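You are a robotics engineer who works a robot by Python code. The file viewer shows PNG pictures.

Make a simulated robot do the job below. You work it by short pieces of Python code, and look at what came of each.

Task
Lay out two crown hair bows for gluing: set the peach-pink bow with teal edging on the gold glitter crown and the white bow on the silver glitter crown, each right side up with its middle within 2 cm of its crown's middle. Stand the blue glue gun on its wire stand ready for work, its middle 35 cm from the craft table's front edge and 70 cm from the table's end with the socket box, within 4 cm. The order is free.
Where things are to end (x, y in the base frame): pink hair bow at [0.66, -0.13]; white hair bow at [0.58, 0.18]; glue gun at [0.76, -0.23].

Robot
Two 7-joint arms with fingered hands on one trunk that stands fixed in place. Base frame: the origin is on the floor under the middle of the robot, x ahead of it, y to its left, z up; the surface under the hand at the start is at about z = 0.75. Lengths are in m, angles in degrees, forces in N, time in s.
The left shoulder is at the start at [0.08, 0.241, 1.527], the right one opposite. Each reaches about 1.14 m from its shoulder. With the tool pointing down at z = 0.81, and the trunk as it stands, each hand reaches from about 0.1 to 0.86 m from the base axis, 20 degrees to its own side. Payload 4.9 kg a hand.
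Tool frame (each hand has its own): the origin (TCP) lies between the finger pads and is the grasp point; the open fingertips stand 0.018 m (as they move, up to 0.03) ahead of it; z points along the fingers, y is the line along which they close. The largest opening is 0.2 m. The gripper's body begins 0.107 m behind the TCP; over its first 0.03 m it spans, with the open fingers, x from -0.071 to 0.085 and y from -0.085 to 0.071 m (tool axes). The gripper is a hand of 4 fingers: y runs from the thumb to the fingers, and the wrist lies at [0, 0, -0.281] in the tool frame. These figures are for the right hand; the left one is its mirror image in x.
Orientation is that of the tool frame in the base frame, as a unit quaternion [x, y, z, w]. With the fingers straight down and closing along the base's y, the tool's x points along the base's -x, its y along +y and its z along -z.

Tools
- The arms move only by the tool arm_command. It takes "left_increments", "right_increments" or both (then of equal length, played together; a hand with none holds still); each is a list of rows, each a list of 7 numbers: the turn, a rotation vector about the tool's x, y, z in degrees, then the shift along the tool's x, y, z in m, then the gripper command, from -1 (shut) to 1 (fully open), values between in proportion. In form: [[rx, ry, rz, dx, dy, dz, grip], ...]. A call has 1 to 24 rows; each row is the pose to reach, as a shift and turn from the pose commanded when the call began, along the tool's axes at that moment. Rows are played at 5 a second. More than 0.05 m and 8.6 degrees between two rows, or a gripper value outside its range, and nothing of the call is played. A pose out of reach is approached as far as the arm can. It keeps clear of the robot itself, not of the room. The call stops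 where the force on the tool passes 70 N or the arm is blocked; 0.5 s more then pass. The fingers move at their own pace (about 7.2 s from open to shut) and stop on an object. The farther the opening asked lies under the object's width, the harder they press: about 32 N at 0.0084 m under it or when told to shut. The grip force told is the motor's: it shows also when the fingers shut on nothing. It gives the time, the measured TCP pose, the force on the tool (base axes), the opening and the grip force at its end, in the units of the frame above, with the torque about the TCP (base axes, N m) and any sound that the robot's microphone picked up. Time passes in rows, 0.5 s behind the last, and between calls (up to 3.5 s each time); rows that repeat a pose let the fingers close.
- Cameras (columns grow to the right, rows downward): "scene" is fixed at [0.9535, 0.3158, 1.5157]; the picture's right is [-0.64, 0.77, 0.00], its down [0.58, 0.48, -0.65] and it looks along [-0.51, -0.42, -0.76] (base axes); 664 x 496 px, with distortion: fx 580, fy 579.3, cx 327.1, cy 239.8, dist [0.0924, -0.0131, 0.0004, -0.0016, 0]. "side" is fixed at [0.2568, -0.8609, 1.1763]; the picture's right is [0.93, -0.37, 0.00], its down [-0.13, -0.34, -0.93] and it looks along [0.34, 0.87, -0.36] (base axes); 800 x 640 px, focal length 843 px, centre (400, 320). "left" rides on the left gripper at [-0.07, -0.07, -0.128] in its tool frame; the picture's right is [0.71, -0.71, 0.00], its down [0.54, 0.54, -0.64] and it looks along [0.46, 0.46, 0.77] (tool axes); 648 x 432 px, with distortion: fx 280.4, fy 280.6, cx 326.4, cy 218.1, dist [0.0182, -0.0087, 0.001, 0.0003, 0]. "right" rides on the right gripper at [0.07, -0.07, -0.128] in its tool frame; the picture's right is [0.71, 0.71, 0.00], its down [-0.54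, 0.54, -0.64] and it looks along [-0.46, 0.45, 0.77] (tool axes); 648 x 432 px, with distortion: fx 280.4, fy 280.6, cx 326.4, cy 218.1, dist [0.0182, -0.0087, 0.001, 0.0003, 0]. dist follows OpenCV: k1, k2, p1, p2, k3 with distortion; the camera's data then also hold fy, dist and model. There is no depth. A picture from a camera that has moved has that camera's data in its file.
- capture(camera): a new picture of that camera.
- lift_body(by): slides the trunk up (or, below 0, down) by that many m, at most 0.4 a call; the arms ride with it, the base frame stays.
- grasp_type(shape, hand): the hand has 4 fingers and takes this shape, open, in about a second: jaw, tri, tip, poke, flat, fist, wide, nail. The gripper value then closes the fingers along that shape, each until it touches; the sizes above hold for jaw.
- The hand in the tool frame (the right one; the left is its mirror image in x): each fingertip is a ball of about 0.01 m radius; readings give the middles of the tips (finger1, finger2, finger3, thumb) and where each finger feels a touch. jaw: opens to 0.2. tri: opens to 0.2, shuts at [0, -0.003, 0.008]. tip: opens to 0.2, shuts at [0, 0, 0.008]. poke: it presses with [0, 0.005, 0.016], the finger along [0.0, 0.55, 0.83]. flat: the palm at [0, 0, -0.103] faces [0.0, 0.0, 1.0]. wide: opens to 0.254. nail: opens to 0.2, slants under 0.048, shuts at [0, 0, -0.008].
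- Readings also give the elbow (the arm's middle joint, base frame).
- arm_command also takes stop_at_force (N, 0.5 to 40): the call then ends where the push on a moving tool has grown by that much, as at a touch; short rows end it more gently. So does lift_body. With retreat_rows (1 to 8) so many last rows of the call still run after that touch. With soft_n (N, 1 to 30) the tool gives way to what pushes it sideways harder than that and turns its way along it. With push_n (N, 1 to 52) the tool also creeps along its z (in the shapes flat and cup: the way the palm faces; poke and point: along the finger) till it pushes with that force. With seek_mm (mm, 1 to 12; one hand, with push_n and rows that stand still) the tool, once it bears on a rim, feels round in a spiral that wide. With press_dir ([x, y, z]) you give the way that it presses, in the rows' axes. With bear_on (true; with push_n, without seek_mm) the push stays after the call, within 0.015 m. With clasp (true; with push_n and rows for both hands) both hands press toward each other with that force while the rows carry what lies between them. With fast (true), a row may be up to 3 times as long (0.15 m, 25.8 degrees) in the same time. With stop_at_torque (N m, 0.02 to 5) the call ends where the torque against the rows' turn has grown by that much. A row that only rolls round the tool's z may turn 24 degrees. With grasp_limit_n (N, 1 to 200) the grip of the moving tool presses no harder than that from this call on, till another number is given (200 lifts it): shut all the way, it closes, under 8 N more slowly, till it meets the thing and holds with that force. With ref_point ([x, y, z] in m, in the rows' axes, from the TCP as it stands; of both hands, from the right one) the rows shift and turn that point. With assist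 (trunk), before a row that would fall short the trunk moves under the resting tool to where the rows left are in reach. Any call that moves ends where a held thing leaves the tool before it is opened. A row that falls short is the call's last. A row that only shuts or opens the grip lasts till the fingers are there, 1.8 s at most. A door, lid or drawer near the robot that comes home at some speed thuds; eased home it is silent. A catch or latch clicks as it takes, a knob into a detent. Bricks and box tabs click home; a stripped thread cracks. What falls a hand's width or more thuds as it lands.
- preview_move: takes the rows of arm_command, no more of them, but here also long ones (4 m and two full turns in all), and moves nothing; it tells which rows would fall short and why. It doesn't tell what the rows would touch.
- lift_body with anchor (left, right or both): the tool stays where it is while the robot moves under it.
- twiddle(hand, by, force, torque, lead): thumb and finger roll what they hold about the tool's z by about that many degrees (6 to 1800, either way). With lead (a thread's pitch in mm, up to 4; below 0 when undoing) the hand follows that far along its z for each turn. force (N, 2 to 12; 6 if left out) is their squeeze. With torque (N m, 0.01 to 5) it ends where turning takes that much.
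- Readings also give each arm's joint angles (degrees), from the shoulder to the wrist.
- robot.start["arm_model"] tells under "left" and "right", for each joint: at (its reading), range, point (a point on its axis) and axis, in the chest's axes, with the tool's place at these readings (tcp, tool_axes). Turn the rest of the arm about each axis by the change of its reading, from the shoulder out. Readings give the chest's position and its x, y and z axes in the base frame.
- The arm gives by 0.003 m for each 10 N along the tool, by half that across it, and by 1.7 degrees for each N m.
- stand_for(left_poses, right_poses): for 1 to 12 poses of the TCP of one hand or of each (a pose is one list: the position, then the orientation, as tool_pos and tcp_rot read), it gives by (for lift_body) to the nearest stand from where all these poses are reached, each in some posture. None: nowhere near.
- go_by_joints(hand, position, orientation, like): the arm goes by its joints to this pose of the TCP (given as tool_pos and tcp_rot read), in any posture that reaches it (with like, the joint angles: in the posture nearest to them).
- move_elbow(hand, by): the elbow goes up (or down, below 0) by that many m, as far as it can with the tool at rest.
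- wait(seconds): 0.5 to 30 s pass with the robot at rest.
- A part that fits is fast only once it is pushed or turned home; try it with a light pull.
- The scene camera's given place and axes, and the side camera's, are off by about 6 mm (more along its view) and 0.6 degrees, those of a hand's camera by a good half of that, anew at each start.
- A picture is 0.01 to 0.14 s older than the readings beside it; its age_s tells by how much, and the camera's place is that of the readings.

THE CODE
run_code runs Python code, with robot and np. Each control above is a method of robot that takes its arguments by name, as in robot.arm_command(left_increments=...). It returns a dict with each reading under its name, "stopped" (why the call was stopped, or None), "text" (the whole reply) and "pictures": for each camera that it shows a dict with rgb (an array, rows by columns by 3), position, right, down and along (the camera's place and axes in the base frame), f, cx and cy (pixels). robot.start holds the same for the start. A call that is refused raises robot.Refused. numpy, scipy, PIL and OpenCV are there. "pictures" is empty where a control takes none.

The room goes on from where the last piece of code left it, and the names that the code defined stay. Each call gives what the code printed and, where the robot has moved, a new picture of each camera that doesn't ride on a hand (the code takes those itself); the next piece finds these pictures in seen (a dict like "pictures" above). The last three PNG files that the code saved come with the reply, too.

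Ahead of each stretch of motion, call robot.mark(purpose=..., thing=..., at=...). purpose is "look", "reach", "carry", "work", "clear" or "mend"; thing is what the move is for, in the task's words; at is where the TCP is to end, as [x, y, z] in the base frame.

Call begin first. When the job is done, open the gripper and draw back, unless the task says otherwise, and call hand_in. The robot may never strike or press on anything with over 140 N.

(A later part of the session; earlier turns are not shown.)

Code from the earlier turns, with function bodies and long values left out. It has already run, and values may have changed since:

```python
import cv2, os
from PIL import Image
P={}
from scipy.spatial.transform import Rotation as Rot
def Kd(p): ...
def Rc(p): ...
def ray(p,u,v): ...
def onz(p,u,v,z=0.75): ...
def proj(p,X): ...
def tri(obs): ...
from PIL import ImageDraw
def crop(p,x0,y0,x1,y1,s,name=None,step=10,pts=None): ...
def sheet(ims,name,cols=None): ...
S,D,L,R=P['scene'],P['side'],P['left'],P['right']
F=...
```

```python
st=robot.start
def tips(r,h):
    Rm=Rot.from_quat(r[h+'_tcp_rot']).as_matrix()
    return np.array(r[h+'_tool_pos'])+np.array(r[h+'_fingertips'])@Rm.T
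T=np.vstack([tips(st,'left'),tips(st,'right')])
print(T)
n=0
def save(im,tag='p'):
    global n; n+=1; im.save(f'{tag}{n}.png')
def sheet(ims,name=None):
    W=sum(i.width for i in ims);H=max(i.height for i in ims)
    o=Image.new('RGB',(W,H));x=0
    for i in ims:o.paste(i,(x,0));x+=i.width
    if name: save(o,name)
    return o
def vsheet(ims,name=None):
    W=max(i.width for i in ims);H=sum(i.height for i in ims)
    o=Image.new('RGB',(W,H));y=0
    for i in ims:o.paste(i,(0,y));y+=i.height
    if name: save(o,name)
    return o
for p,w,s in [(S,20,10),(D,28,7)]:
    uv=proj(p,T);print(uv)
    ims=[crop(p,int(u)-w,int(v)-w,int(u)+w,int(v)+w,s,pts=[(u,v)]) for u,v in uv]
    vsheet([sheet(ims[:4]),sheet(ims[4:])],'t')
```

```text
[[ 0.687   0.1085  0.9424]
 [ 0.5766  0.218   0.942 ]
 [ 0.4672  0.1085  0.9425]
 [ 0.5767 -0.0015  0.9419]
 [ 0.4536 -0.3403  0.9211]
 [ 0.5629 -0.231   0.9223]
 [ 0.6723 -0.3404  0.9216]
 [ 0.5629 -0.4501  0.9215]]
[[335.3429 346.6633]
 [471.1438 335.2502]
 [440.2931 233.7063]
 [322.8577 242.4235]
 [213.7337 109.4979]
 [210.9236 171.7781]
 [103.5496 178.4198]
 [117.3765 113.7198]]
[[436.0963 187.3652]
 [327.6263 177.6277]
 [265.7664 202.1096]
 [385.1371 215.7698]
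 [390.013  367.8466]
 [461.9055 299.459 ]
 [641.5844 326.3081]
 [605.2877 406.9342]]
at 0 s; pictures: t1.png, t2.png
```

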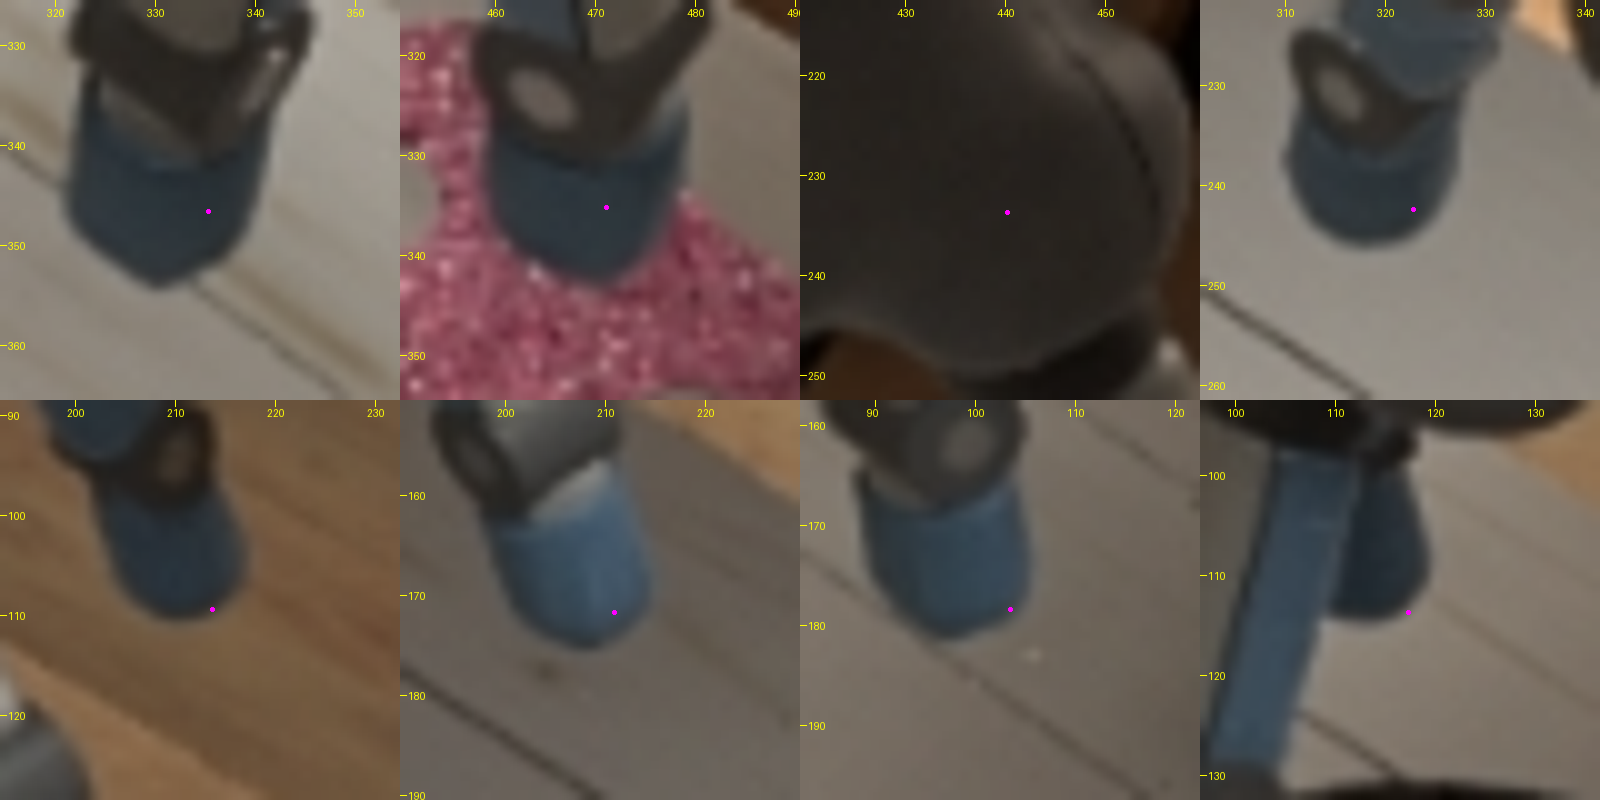

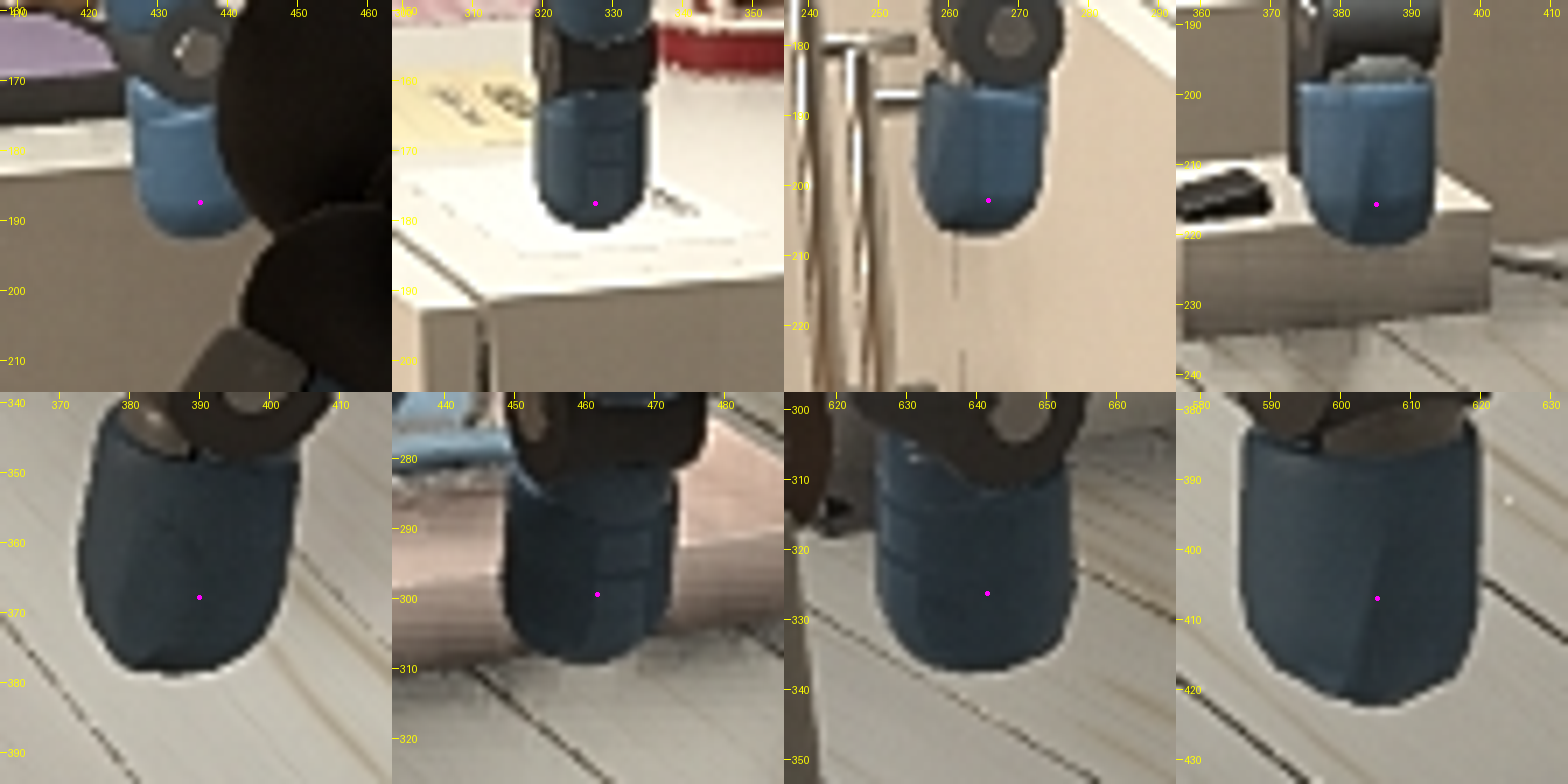

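```python
from scipy.optimize import least_squares
for k,p in P.items(): p['name']=k
known=[(S,330.5,345.5,T[0]),(S,469,334,T[1]),(S,318.5,238,T[3]),(S,210,104,T[4]),(S,207.5,168.5,T[5]),(S,98,174.5,T[6]),(S,112.7,108.7,T[7]),
(D,435,184,T[0]),(D,327,174,T[1]),(D,264.3,199,T[2]),(D,384,212.3,T[3]),(D,387.3,364.7,T[4]),(D,460.3,297.7,T[5]),(D,640,325,T[6]),(D,603,406.5,T[7])]
F.update({
'knot':[(D,650.7,449),(S,110.7,304),(R,267.3,229.3)],
'green tip':[(D,232.3,299.3),(S,543,383),(L,291.3,238.3)],
'red tip':[(D,295.5,288),(S,518.3,442.3),(L,237.3,210)],
'pinkcrown tip':[(D,293.5,319),(S,446.7,361.3),(L,317.7,173.3)],
'pinkcrown L':[(D,263.5,312.7),(S,485.5,365.3),(L,310,204.7)],
'pinkcrown R':[(D,268.3,334),(S,441.3,328.3),(L,357.5,176.3)],
'pinkcrown bL':[(D,237,315),(S,499.3,349.3),(L,325.7,218.7)],
'silver tip':[(D,366.7,307),(S,409.7,420.3),(L,248,121.7)],
'silver L':[(D,329,305.7),(S,446.7,409.7),(L,263,161.7)],
'silver R':[(D,359.5,322),(S,390.3,385.7),(L,291.3,108.3)],
})
names=['scene','side','left','right']
def adj(p,x):
    q=dict(p); M=Rc(p)
    q['position']=np.array(p['position'])+M.T@x[:3]
    M2=Rot.from_rotvec(x[3:6]).as_matrix()@M
    q['right'],q['down'],q['along']=M2
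    return q
keys=[k for k in F if k not in('stick end','stick base','switch')]
X0=np.array([tri(F[k])[0] for k in keys])
def res(x):
    cs={nm:x[6*i:6*i+6] for i,nm in enumerate(names)}
    A={nm:adj(P[nm],cs[nm]) for nm in names}
    X=x[24:].reshape(-1,3);r=[]
    for k,Xi in zip(keys,X):
        for p,u,v in F[k]: r+=list((proj(A[p['name']],Xi)[0]-[u,v])/0.6)
    for p,u,v,Xi in known: r+=list((proj(A[p['name']],Xi)[0]-[u,v])/1.2)
    for nm in names:
        s=1 if nm in('scene','side') else .55
        r+=list(cs[nm][:3]/(s*np.array([.004,.004,.007])))+list(cs[nm][3:]/(s*np.radians(.4)))
    return np.array(r)
sol=least_squares(res,np.r_[np.zeros(24),X0.ravel()],x_scale=0.01)
C={nm:sol.x[6*i:6*i+6] for i,nm in enumerate(names)}
print(C,np.sqrt(np.mean(sol.fun**2)))
A={nm:adj(P[nm],C[nm]) for nm in names}
for k,v in F.items(): print(k,tri([(A[p['name']],u,w) for p,u,w in v]))
def ortho(p,xr,yr,z,ppm=2000,grid=0.02,pts=None):
    # picture up = +x, left = +y
    xs=np.arange(xr[1],xr[0],-1/ppm);ys=np.arange(yr[1],yr[0],-1/ppm)
    YY,XX=np.meshgrid(ys,xs)
    uv=proj(p,np.c_[XX.ravel(),YY.ravel(),np.full(XX.size,z)]).astype(np.float32).reshape(*XX.shape,2)
    im=Image.fromarray(cv2.remap(p['rgb'],uv[...,0],uv[...,1],cv2.INTER_CUBIC));d=ImageDraw.Draw(im)
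    for x in np.arange(np.ceil(xr[0]/grid)*grid,xr[1],grid):
        Y=(xr[1]-x)*ppm;d.text((2,Y-5),f'{x:.2f}',fill=(255,255,0))
        for y in np.arange(np.ceil(yr[0]/grid)*grid,yr[1],grid):
            X=(yr[1]-y)*ppm;d.line([X-2,Y,X+2,Y],fill=(0,255,255));d.line([X,Y-2,X,Y+2],fill=(0,255,255))
    for y in np.arange(np.ceil(yr[0]/grid)*grid,yr[1],grid): d.text(((yr[1]-y)*ppm-12,2),f'{y:.2f}',fill=(255,255,0))
    if pts is not None:
        for q in pts:
            X=(yr[1]-q[1])*ppm;Y=(xr[1]-q[0])*ppm;d.ellipse([X-3,Y-3,X+3,Y+3],fill=(255,0,255))
    return im
save(ortho(A['scene'],(0.35,1.1),(-1.0,0.5),0.75,1000,0.1,pts=[(.66,-.13),(.58,.18),(.76,-.23)]))
save(ortho(A['side'],(0.35,1.3),(-0.7,0.7),0.75,1000,0.1,pts=[(.66,-.13),(.58,.18),(.76,-.23)]))
```

```text
{'scene': array([ 0.0035,  0.0014,  0.0091,  0.0033, -0.0018,  0.0013]), 'side': array([-0.0003, -0.0013, -0.0003,  0.0049, -0.0026,  0.004 ]), 'left': array([ 0.0015,  0.0018, -0.0047,  0.0015, -0.0064,  0.0049]), 'right': array([-0.0022,  0.0035,  0.0054,  0.0031,  0.0026, -0.    ])} 0.5537811541478831
gold tip (array([ 0.7119, -0.1247,  0.7507]), [0.0001, 0.0002, 0.0003])
gold baseL (array([ 0.6358, -0.0922,  0.7508]), [0.0004, 0.0002, 0.0006])
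gold baseR (array([ 0.6421, -0.1704,  0.751 ]), [0.0008, 0.0006, 0.0002])
gold R2 (array([ 0.6653, -0.1815,  0.7512]), [0.0005, 0.0003, 0.0004])
gold Rtip (array([ 0.6774, -0.1684,  0.7511]), [0.0002, 0.0001, 0.0002])
gold Ltip (array([ 0.6709, -0.087 ,  0.7505]), [0.0004, 0.0001, 0.0004])
pink knot (array([ 0.5027, -0.2315,  0.7601]), [0.0003, 0.0009, 0.0011])
white knot (array([0.7769, 0.0449, 0.7594]), [0.0009, 0.0008, 0.0002])
led (array([ 0.5714, -0.382 ,  0.8379]), [0.0002, 0.0001, 0.0002])
stick end (array([ 0.5306, -0.4275,  0.8509]), [0.0005, 0.0003, 0.0002])
stick base (array([ 0.5559, -0.4001,  0.8326]), [0.0002, 0.0002])
switch (array([ 0.5518, -0.3764,  0.8131]), [0.0005, 0.0003, 0.0005])
pinkA1 (array([ 0.5112, -0.1998,  0.7623]), [0.0005, 0.0011, 0.0007])
pinkA2 (array([ 0.5318, -0.2301,  0.762 ]), [0.0005, 0.0005, 0.0])
pinkB1 (array([ 0.4695, -0.2296,  0.7627]), [0.0008, 0.0007, 0.0003])
pinkB2 (array([ 0.489 , -0.2595,  0.7633]), [0.0003, 0.0004, 0.0002])
knot (array([ 0.7581, -0.2725,  0.7505]), [0.0002, 0.0001, 0.0002])
green tip (array([0.4551, 0.3055, 0.7495]), [0.0006, 0.001, 0.0014])
red tip (array([0.5533, 0.3176, 0.7504]), [0.0005, 0.0004, 0.0003])
pinkcrown tip (array([0.5144, 0.1845, 0.7543]), [0.0004, 0.0006, 0.0007])
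pinkcrown L (array([0.4836, 0.2309, 0.7519]), [0.0005, 0.0006, 0.0006])
pinkcrown R (array([0.4714, 0.1493, 0.7527]), [0.0, 0.0004, 0.0004])
pinkcrown bL (array([0.4475, 0.2336, 0.7521]), [0.0003, 0.0006, 0.0008])
silver tip (array([0.6222, 0.1927, 0.7545]), [0.0008, 0.0008, 0.0008])
silver L (array([0.5765, 0.2232, 0.7522]), [0.0003, 0.0002, 0.0002])
silver R (array([0.5962, 0.1443, 0.7532]), [0.0006, 0.001, 0.0006])
at 0 s; pictures: p3.png, p4.png
```

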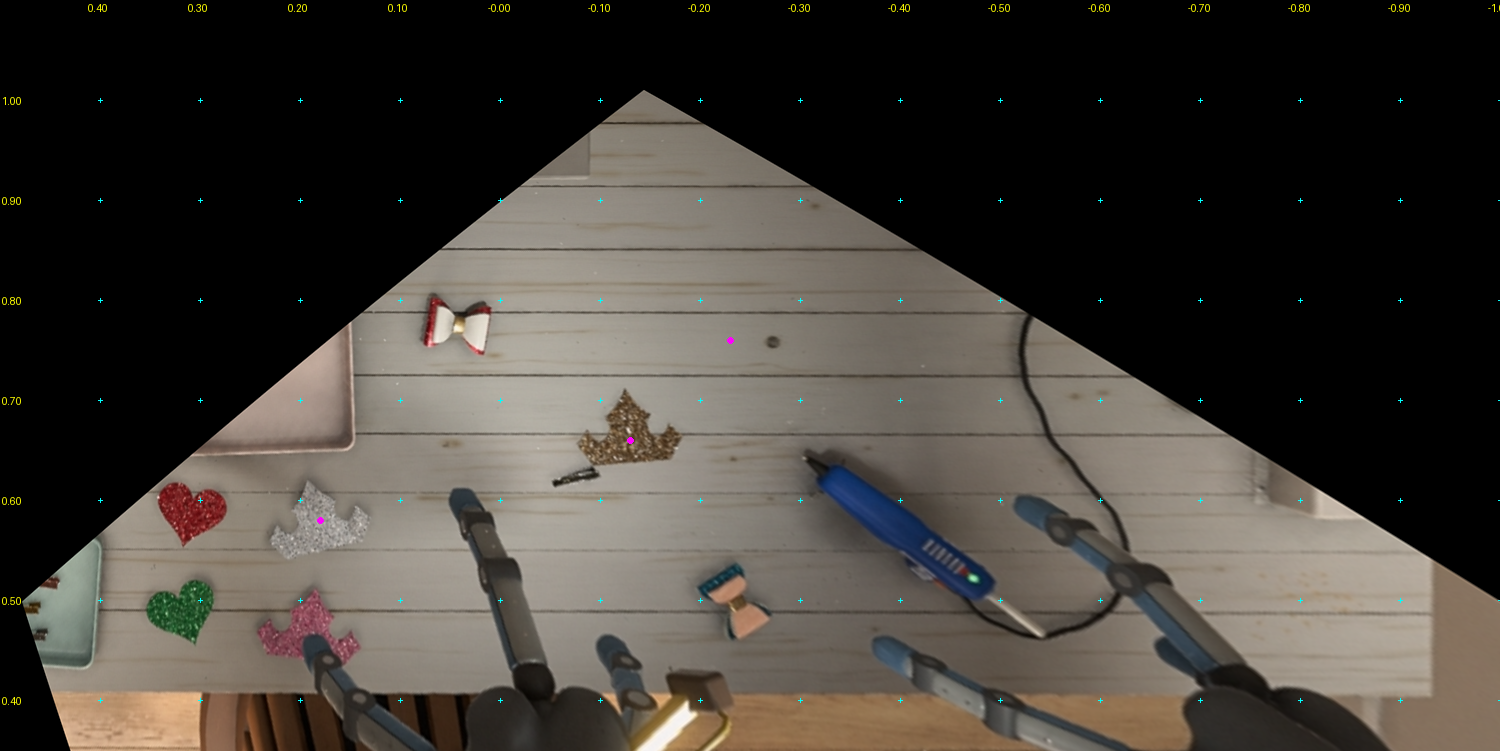

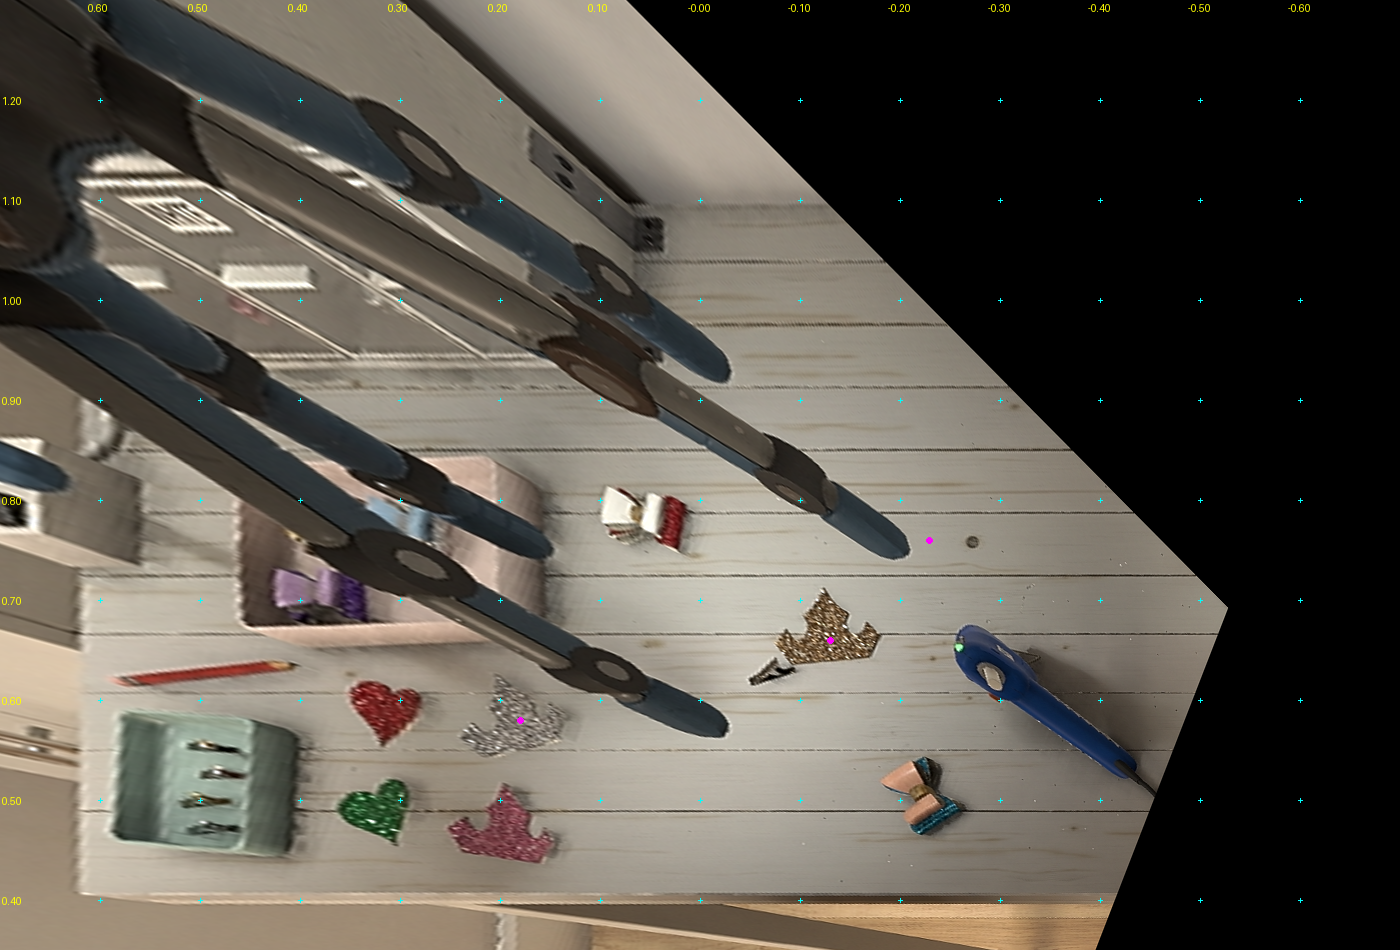

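```python
def o2(p,c,z,w=0.06,ppm=5000,pts=None): return ortho(p,(c[0]-w,c[0]+w),(c[1]-w,c[1]+w),z,ppm,0.01,pts)
sheet([o2(A['scene'],(0.777,0.044),0.761),o2(A['scene'],(0.5,-0.23),0.761),o2(A['right'],(0.5,-0.23),0.761)],'o')
sheet([o2(A['scene'],(0.66,-0.13),0.751,pts=[(.66,-.13)]),o2(A['scene'],(0.58,0.18),0.753,pts=[(.58,.18)]),o2(A['left'],(0.58,0.18),0.753,pts=[(.58,.18)])],'o')
sheet([crop(S,440,0,664,260,3,step=20),crop(D,230,0,520,260,3,step=20),crop(S,0,80,60,260,4,step=20)],'o')
aS,aD,aL,aR=A['scene'],A['side'],A['left'],A['right']
print('foot R',tri([(aD,590.5,509.5),(aS,132,237.7)]),onz(aD,590.5,509.5,.751),onz(aS,132,237.7,.751))
print('foot L',tri([(aR,325,146.5),(aS,172.5,235.5)]),onz(aR,325,146.5,.751),onz(aS,172.5,235.5,.751))
print('heel',onz(aD,531,612,.752),'nozzle',tri([(aS,157,250.5),(aR,304.5,178.5)]))
def Q(th,tilt=None):
    r=Rot.from_euler('z',th,degrees=True)*Rot.from_quat([0,1,0,0])
    return r if tilt is None else Rot.from_rotvec(np.radians(tilt))*r
def pose(p,th): return list(p)+list(Q(th).as_quat())
print(robot.stand_for(left_poses=[pose([.777,.044,.752],-97),pose([.58,.18,.755],-79)],right_poses=[pose([.5,-.23,.752],35),pose([.66,-.13,.752],-85)])['text'])
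print(robot.stand_for(right_poses=[pose([.59,-.36,.80],-87),pose([.77,-.22,.80],-87)])['text'])
```

```text
foot R (array([ 0.6471, -0.3481,  0.7552]), [0.0078, 0.0078]) [ 0.6433 -0.3402  0.751 ] [ 0.6516 -0.3568  0.751 ]
foot L (array([ 0.605 , -0.306 ,  0.7528]), [0.0011, 0.0011]) [ 0.6046 -0.3047  0.751 ] [ 0.605  -0.3082  0.751 ]
heel [ 0.5287 -0.4365  0.752 ] nozzle (array([ 0.6482, -0.2954,  0.7604]), [0.0012, 0.0012])
by: -0.4
by: -0.4
at 0 s; pictures: scene, side, o5.png, o6.png, o7.png
```

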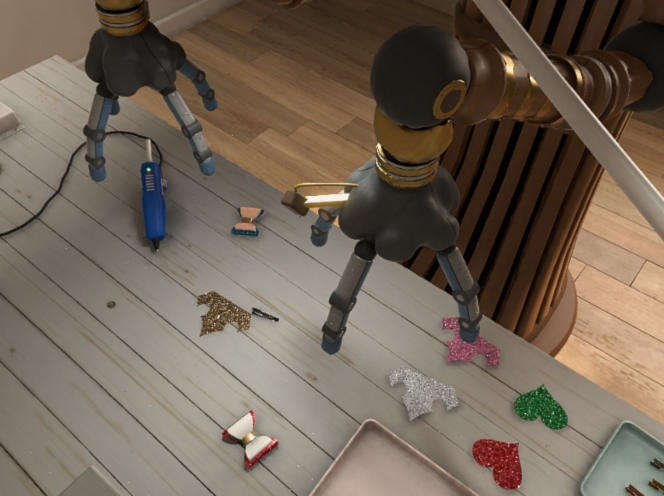

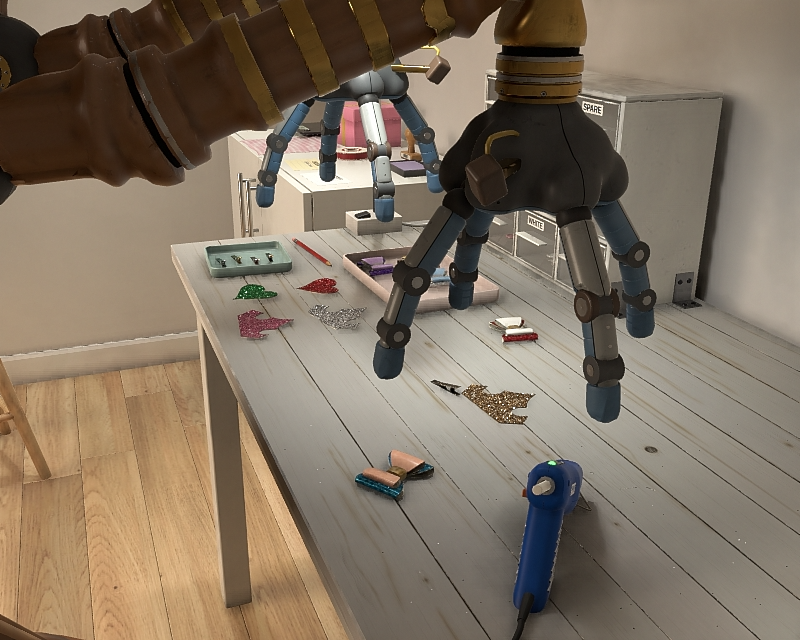

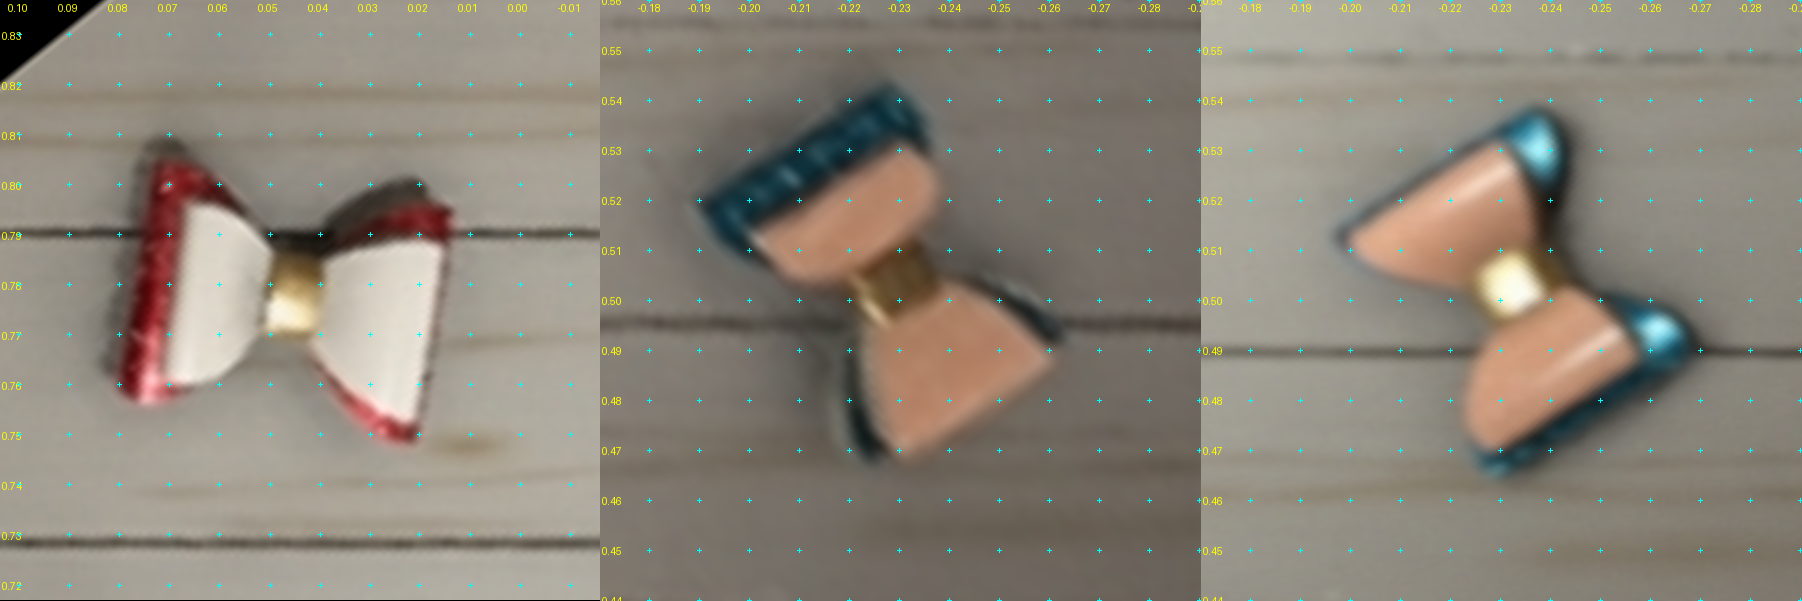

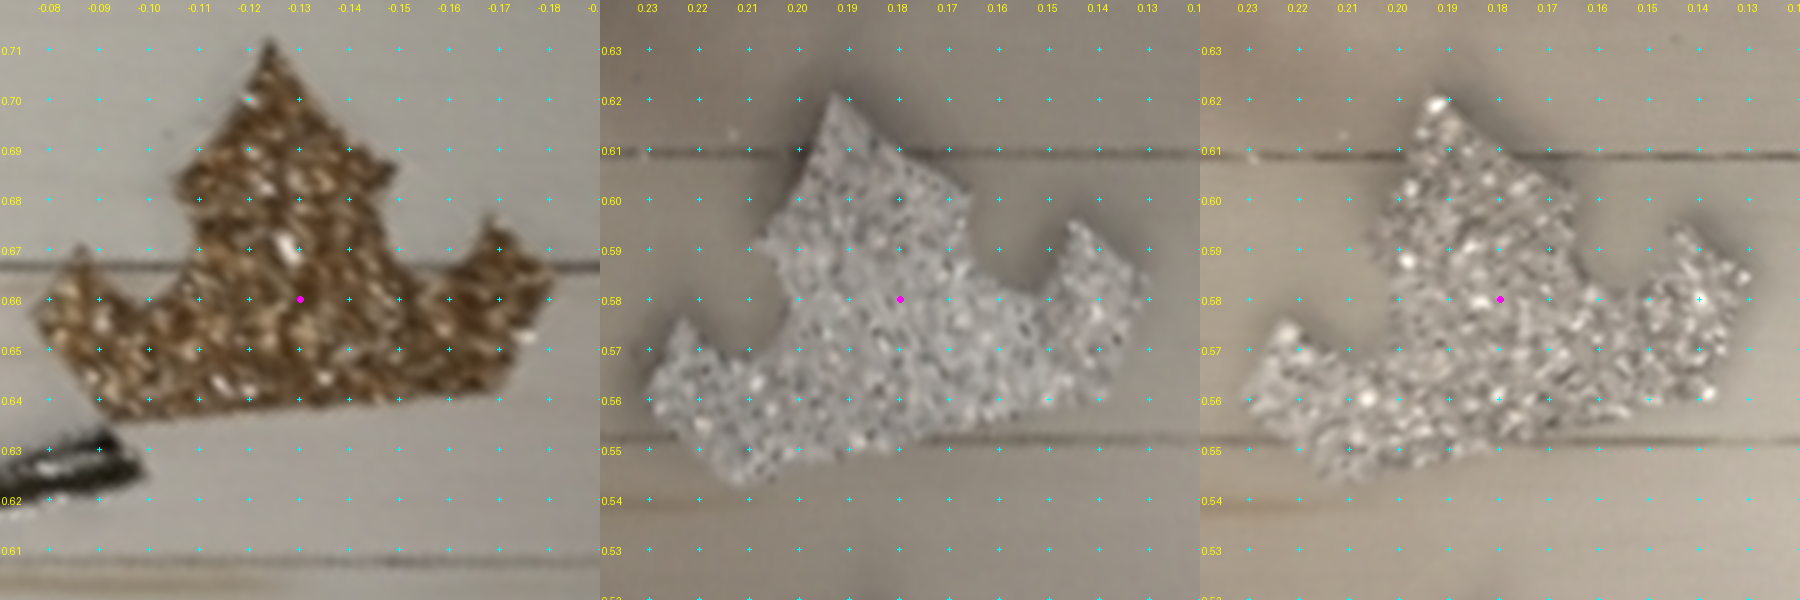

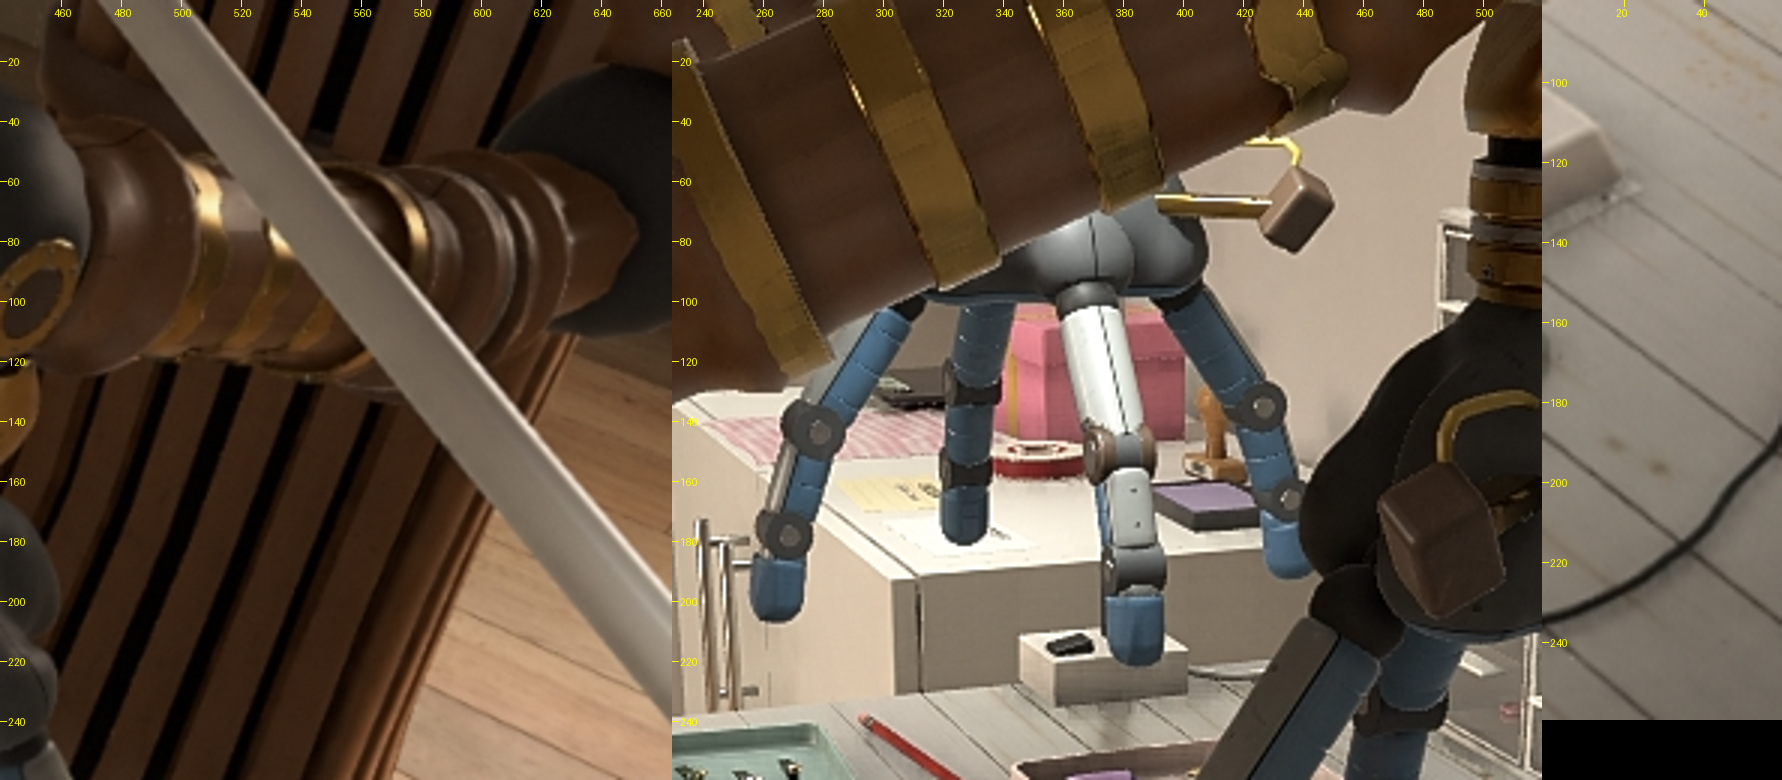

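```python
from scipy.interpolate import PchipInterpolator
cur=dict(robot.start)
def cpose(h): return np.array(cur[h+'_tool_pos'],float),Rot.from_quat(cur[h+'_tcp_rot'])
def G(w): return float(np.clip(2*w/0.2-1,-1,1))
def row(h,p,r,g):
    p0,r0=cpose(h)
    return [float(a) for a in list(np.degrees((r0.inv()*r).as_rotvec()))+list(r0.inv().apply(np.array(p)-p0))+[g]]
def prev(h,lst):
    print(robot.preview_move(**{h+'_increments':[row(h,p,Q(t) if np.isscalar(t) else t,1) for p,t in lst]})['text'])
prev('left',[([.777,.044,.83],-97),([.777,.044,.752],-97),([.777,.044,.80],-97),([.58,.18,.80],-77),([.58,.18,.755],-77)])
prev('right',[([.5,-.23,.9],35),([.5,-.23,.752],35),([.5,-.23,.86],35),([.66,-.13,.86],-85),([.66,-.13,.752],-85),([.59,-.36,.9],-87),([.59,-.36,.80],-87),([.77,-.22,.80],-87)])
for hh,ps in [('left',[.777,.044,.752,-97]),('left',[.58,.18,.755,-77]),('right',[.5,-.23,.752,35]),('right',[.59,-.36,.8,-87]),('right',[.59,-.36,.8,3]),('right',[.77,-.22,.8,-87])]:
    print(hh,ps,robot.stand_for(**{hh+'_poses':[pose(ps[:3],ps[3])]})['text'])
```

```text
left hand would fall short: row 2 (row 2: the arm is stretched; short by 0.015 m and 0.0 degrees; another posture of the arm reaches the last pose; with assist the robot looks for a place from which the rows are in reach)
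left fingertips at the last pose, as now bent (base frame): [[0.604, 0.074, 0.749], [0.686, 0.206, 0.749], [0.555, 0.289, 0.749], [0.472, 0.157, 0.749]]
every row is in reach
right fingertips at the last pose, as now bent (base frame): [[0.764, -0.111, 0.794], [0.878, -0.214, 0.794], [0.775, -0.328, 0.794], [0.66, -0.225, 0.794]]
left [0.777, 0.044, 0.752, -97] by: -0.4
left [0.58, 0.18, 0.755, -77] by: -0.1
right [0.5, -0.23, 0.752, 35] by: 0.0
right [0.59, -0.36, 0.8, -87] by: 0.0
right [0.59, -0.36, 0.8, 3] by: 0.0
right [0.77, -0.22, 0.8, -87] by: -0.4
at 0 s; pictures: scene, side
```

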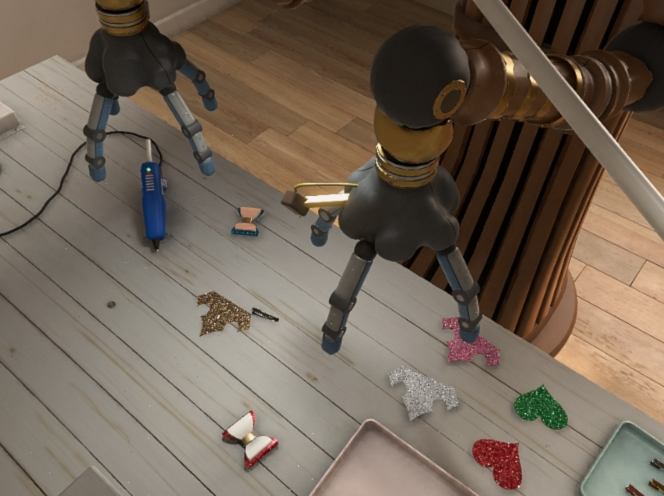

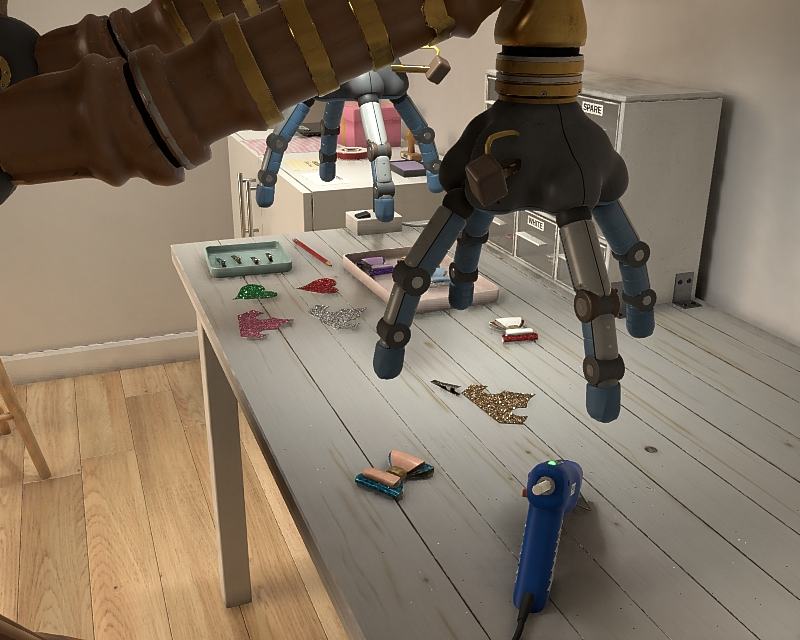

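```python
def upd(r,h=None,show=True):
    global cur
    cur.update({k:v for k,v in r.items() if k!='pictures'})
    if show:
        print('\n'.join(l for l in r['text'].split('\n') if not(h and l.startswith('right' if h=='left' else 'left')) and not l.startswith('chest axes')))
    return r
def cmd(h,rows,**kw): return upd(robot.arm_command(**{h+'_increments':rows},**kw),h)
def ease(t,a=0.3):
    # trapezoid speed profile
    v=1/(1-a)
    return np.where(t<a,v*t*t/(2*a),np.where(t>1-a,1-v*(1-t)**2/(2*a),v*(t-a/2)))
def path(h,wps,r1,n,g,turn=(0,1),knots=None):
    p0,r0=cpose(h)
    W=np.vstack([p0]+[np.array(w,float) for w in wps])
    d=np.r_[0,np.cumsum(np.linalg.norm(np.diff(W,axis=0),axis=1))];d/=d[-1]
    if knots is not None: d=np.array(knots)
    f=PchipInterpolator(d,W)
    rv=(r0.inv()*r1).as_rotvec()
    s=ease(np.arange(1,n+1)/n)
    rows=[row(h,f(si),r0*Rot.from_rotvec(rv*np.clip((si-turn[0])/(turn[1]-turn[0]),0,1)),g) for si in s]
    return rows
def cam(c):
    p=robot.capture(camera=c)['pictures'][c]; return adj(p,C[c])
WB=np.array([0.777,0.0448])
robot.mark(purpose='reach',thing='white bow',at=[WB[0],WB[1],0.752])
upd(robot.grasp_type(shape='nail',hand='left'),'left')
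upd(robot.lift_body(by=-0.06))
rows=path('left',[[WB[0],WB[1],0.80]],Q(-97.5),24,G(0.036))
print(robot.preview_move(left_increments=rows[3::4]+[row('left',[WB[0],WB[1],0.748],Q(-97.5),G(.036))])['text'])
cmd('left',rows)
l1=cam('left');print(tips(cur,'left'))
save(crop(l1,0,0,648,432,2,step=20,pts=proj(l1,[[WB[0],WB[1],.761]])))
```

```text
t: 0.9
left_tool_pos: [0.577, 0.1088, 0.9506]
left_tcp_rot: [0.0, 1.0, 0.001, -0.001]
left_force: [0.0, 0.7, 0.5]
left_wrist_torque: [0.01, 0.01, 0.01]
left_grip_width: 0.1999
left_finger_force: 0.0
left_shape: nail
left_fingertips: [[-0.1437, -0.0001, -0.0111], [0.0003, 0.1095, 0.0084], [0.1429, -0.0009, -0.0108], [0.0002, -0.11, 0.0085]]
left_joint angles: [-11.3, 10.3, -4.0, 105.2, 0.7, -115.4, 105.5]
left_elbow: [0.1963, 0.2124, 1.0918]
trunk travel left (down, up): [-0.545, 0.295]
chest position: [0.0051, -0.0018, 1.5271]
t: 2.2
left_tool_pos: [0.5768, 0.1102, 0.8917]
left_tcp_rot: [0.0, 1.0, 0.001, -0.001]
left_force: [-0.3, 0.0, -0.5]
left_wrist_torque: [0.01, 0.0, -0.02]
left_grip_width: 0.1993
left_finger_force: 0.1
left_shape: nail
left_fingertips: [[-0.1458, -0.0008, -0.0131], [0.0003, 0.1095, 0.0084], [0.1471, 0.0, -0.0133], [0.0002, -0.11, 0.0085]]
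left_joint angles: [-11.2, 10.3, -4.2, 105.2, 0.8, -115.4, 105.6]
left_elbow: [0.1967, 0.2174, 1.035]
right_tool_pos: [0.5631, -0.3413, 0.8707]
right_tcp_rot: [0.0, 1.0, 0.001, -0.001]
right_force: [0.1, 0.3, -0.4]
right_wrist_torque: [0.02, -0.01, -0.02]
right_grip_width: 0.2002
right_finger_force: 0.1
right_shape: jaw
right_fingertips: [[0.1094, 0.0004, 0.0089], [0.0001, 0.1097, 0.0075], [-0.1093, 0.0003, 0.008], [0.0001, -0.1094, 0.0083]]
right_joint angles: [8.3, 6.9, 3.6, 106.4, -0.4, -113.2, -102.1]
right_elbow: [0.1716, -0.258, 1.0278]
trunk travel left (down, up): [-0.485, 0.355]
chest position: [0.0053, -0.0007, 1.4666]
every row is in reach
left fingertips at the last pose, as now bent (base frame): [[0.758, -0.1, 0.762], [0.886, 0.03, 0.741], [0.796, 0.19, 0.763], [0.668, 0.059, 0.741]]
t: 8.1
left_tool_pos: [0.7762, 0.0463, 0.801]
left_tcp_rot: [0.752, 0.659, 0.001, 0.003]
left_force: [0.4, 0.0, -0.5]
left_wrist_torque: [-0.02, 0.0, -0.01]
left_grip_width: 0.0364
left_finger_force: 0.0
left_shape: nail
left_fingertips: [[-0.1461, 0.0003, -0.0137], [-0.0006, 0.0278, -0.008], [0.1435, 0.0003, -0.0102], [-0.0001, -0.0275, -0.0075]]
left_joint angles: [-7.2, 38.5, -18.5, 50.7, 11.4, -87.3, 13.8]
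left_elbow: [0.3835, 0.192, 1.1412]
left joints allow a turn about the tool's z of: [200.0, -170.0]
trunk travel left (down, up): [-0.485, 0.355]
chest position: [0.0071, -0.0006, 1.4659]
[[ 0.7572 -0.0985  0.8151]
 [ 0.8036  0.0421  0.8092]
 [ 0.7953  0.1886  0.8108]
 [ 0.7489  0.0498  0.8083]]
at 8 s; pictures: scene, side, p8.png
```

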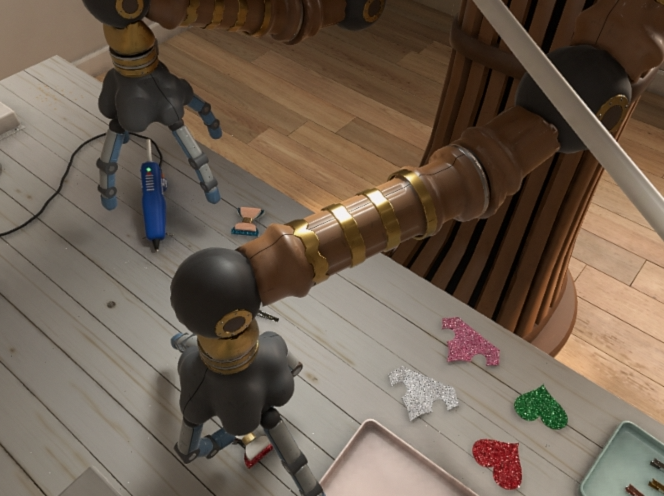

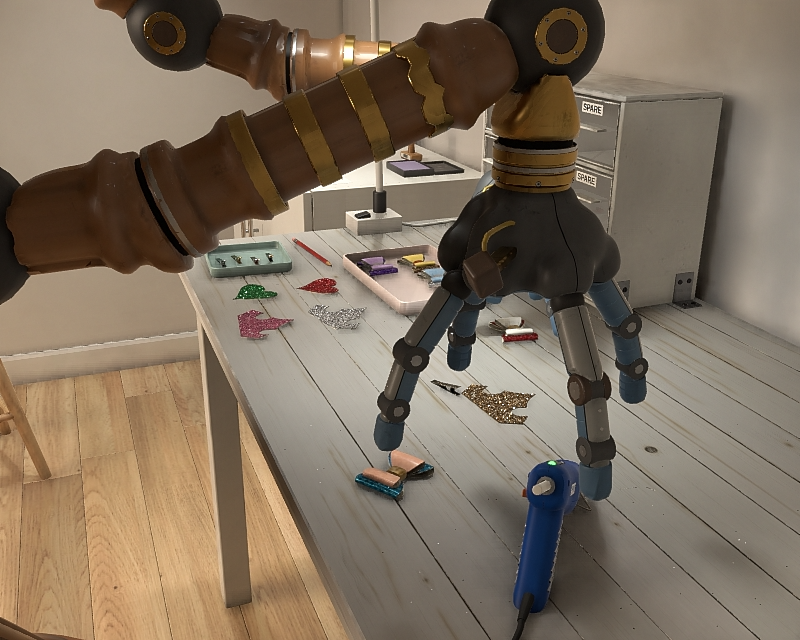

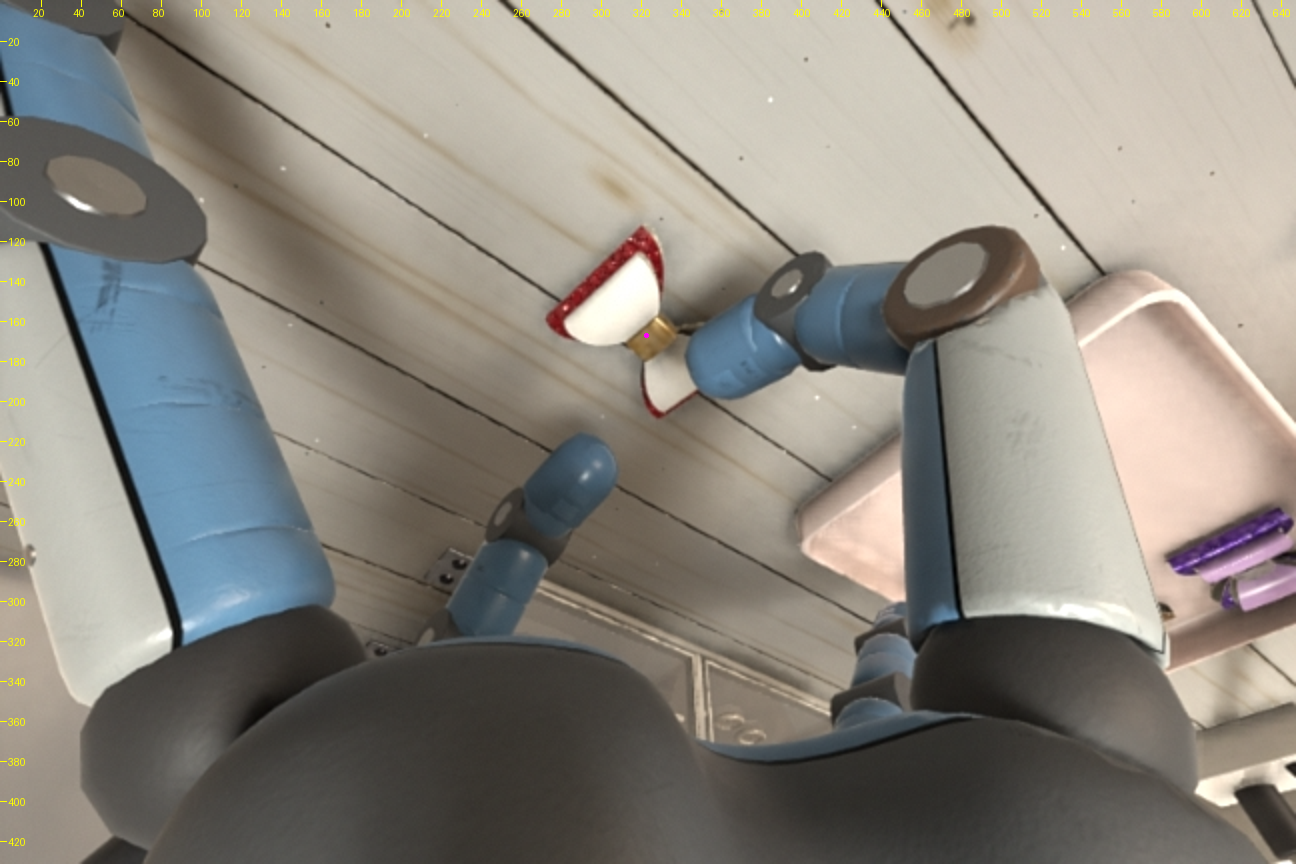

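```python
s1=adj(seen['scene'],C['scene']);d1=adj(seen['side'],C['side'])
tp=tips(cur,'left')
sheet([crop(l1,250,100,390,260,6,pts=np.vstack([proj(l1,tp),proj(l1,[[WB[0],WB[1],.761]])])),o2(l1,WB,0.761,pts=[WB])],'o')
sheet([ortho(p,(0.62,0.88),(0.1,0.36),0.772,2300,0.02,pts=tp) for p in (l1,aD,aS)],'o')
print(tri([(l1,325.5,168.5),(aS,248,437.8),(aD,513,326)]))
print('tray corner',tri([(l1,572,136),(aS,369,419.5),(d1,405,303)]),tri([(l1,398,258),(aD,499,287)]))
save(crop(d1,335,235,445,325,8))
```

```text
(array([0.777 , 0.046 , 0.7597]), [0.0013, 0.0014, 0.0008])
tray corner (array([0.6629, 0.1521, 0.7683]), [0.002, 0.0023, 0.0023]) (array([0.7987, 0.1354, 0.7811]), [0.0025, 0.0025])
at 8 s; pictures: o9.png, o10.png, p11.png
```

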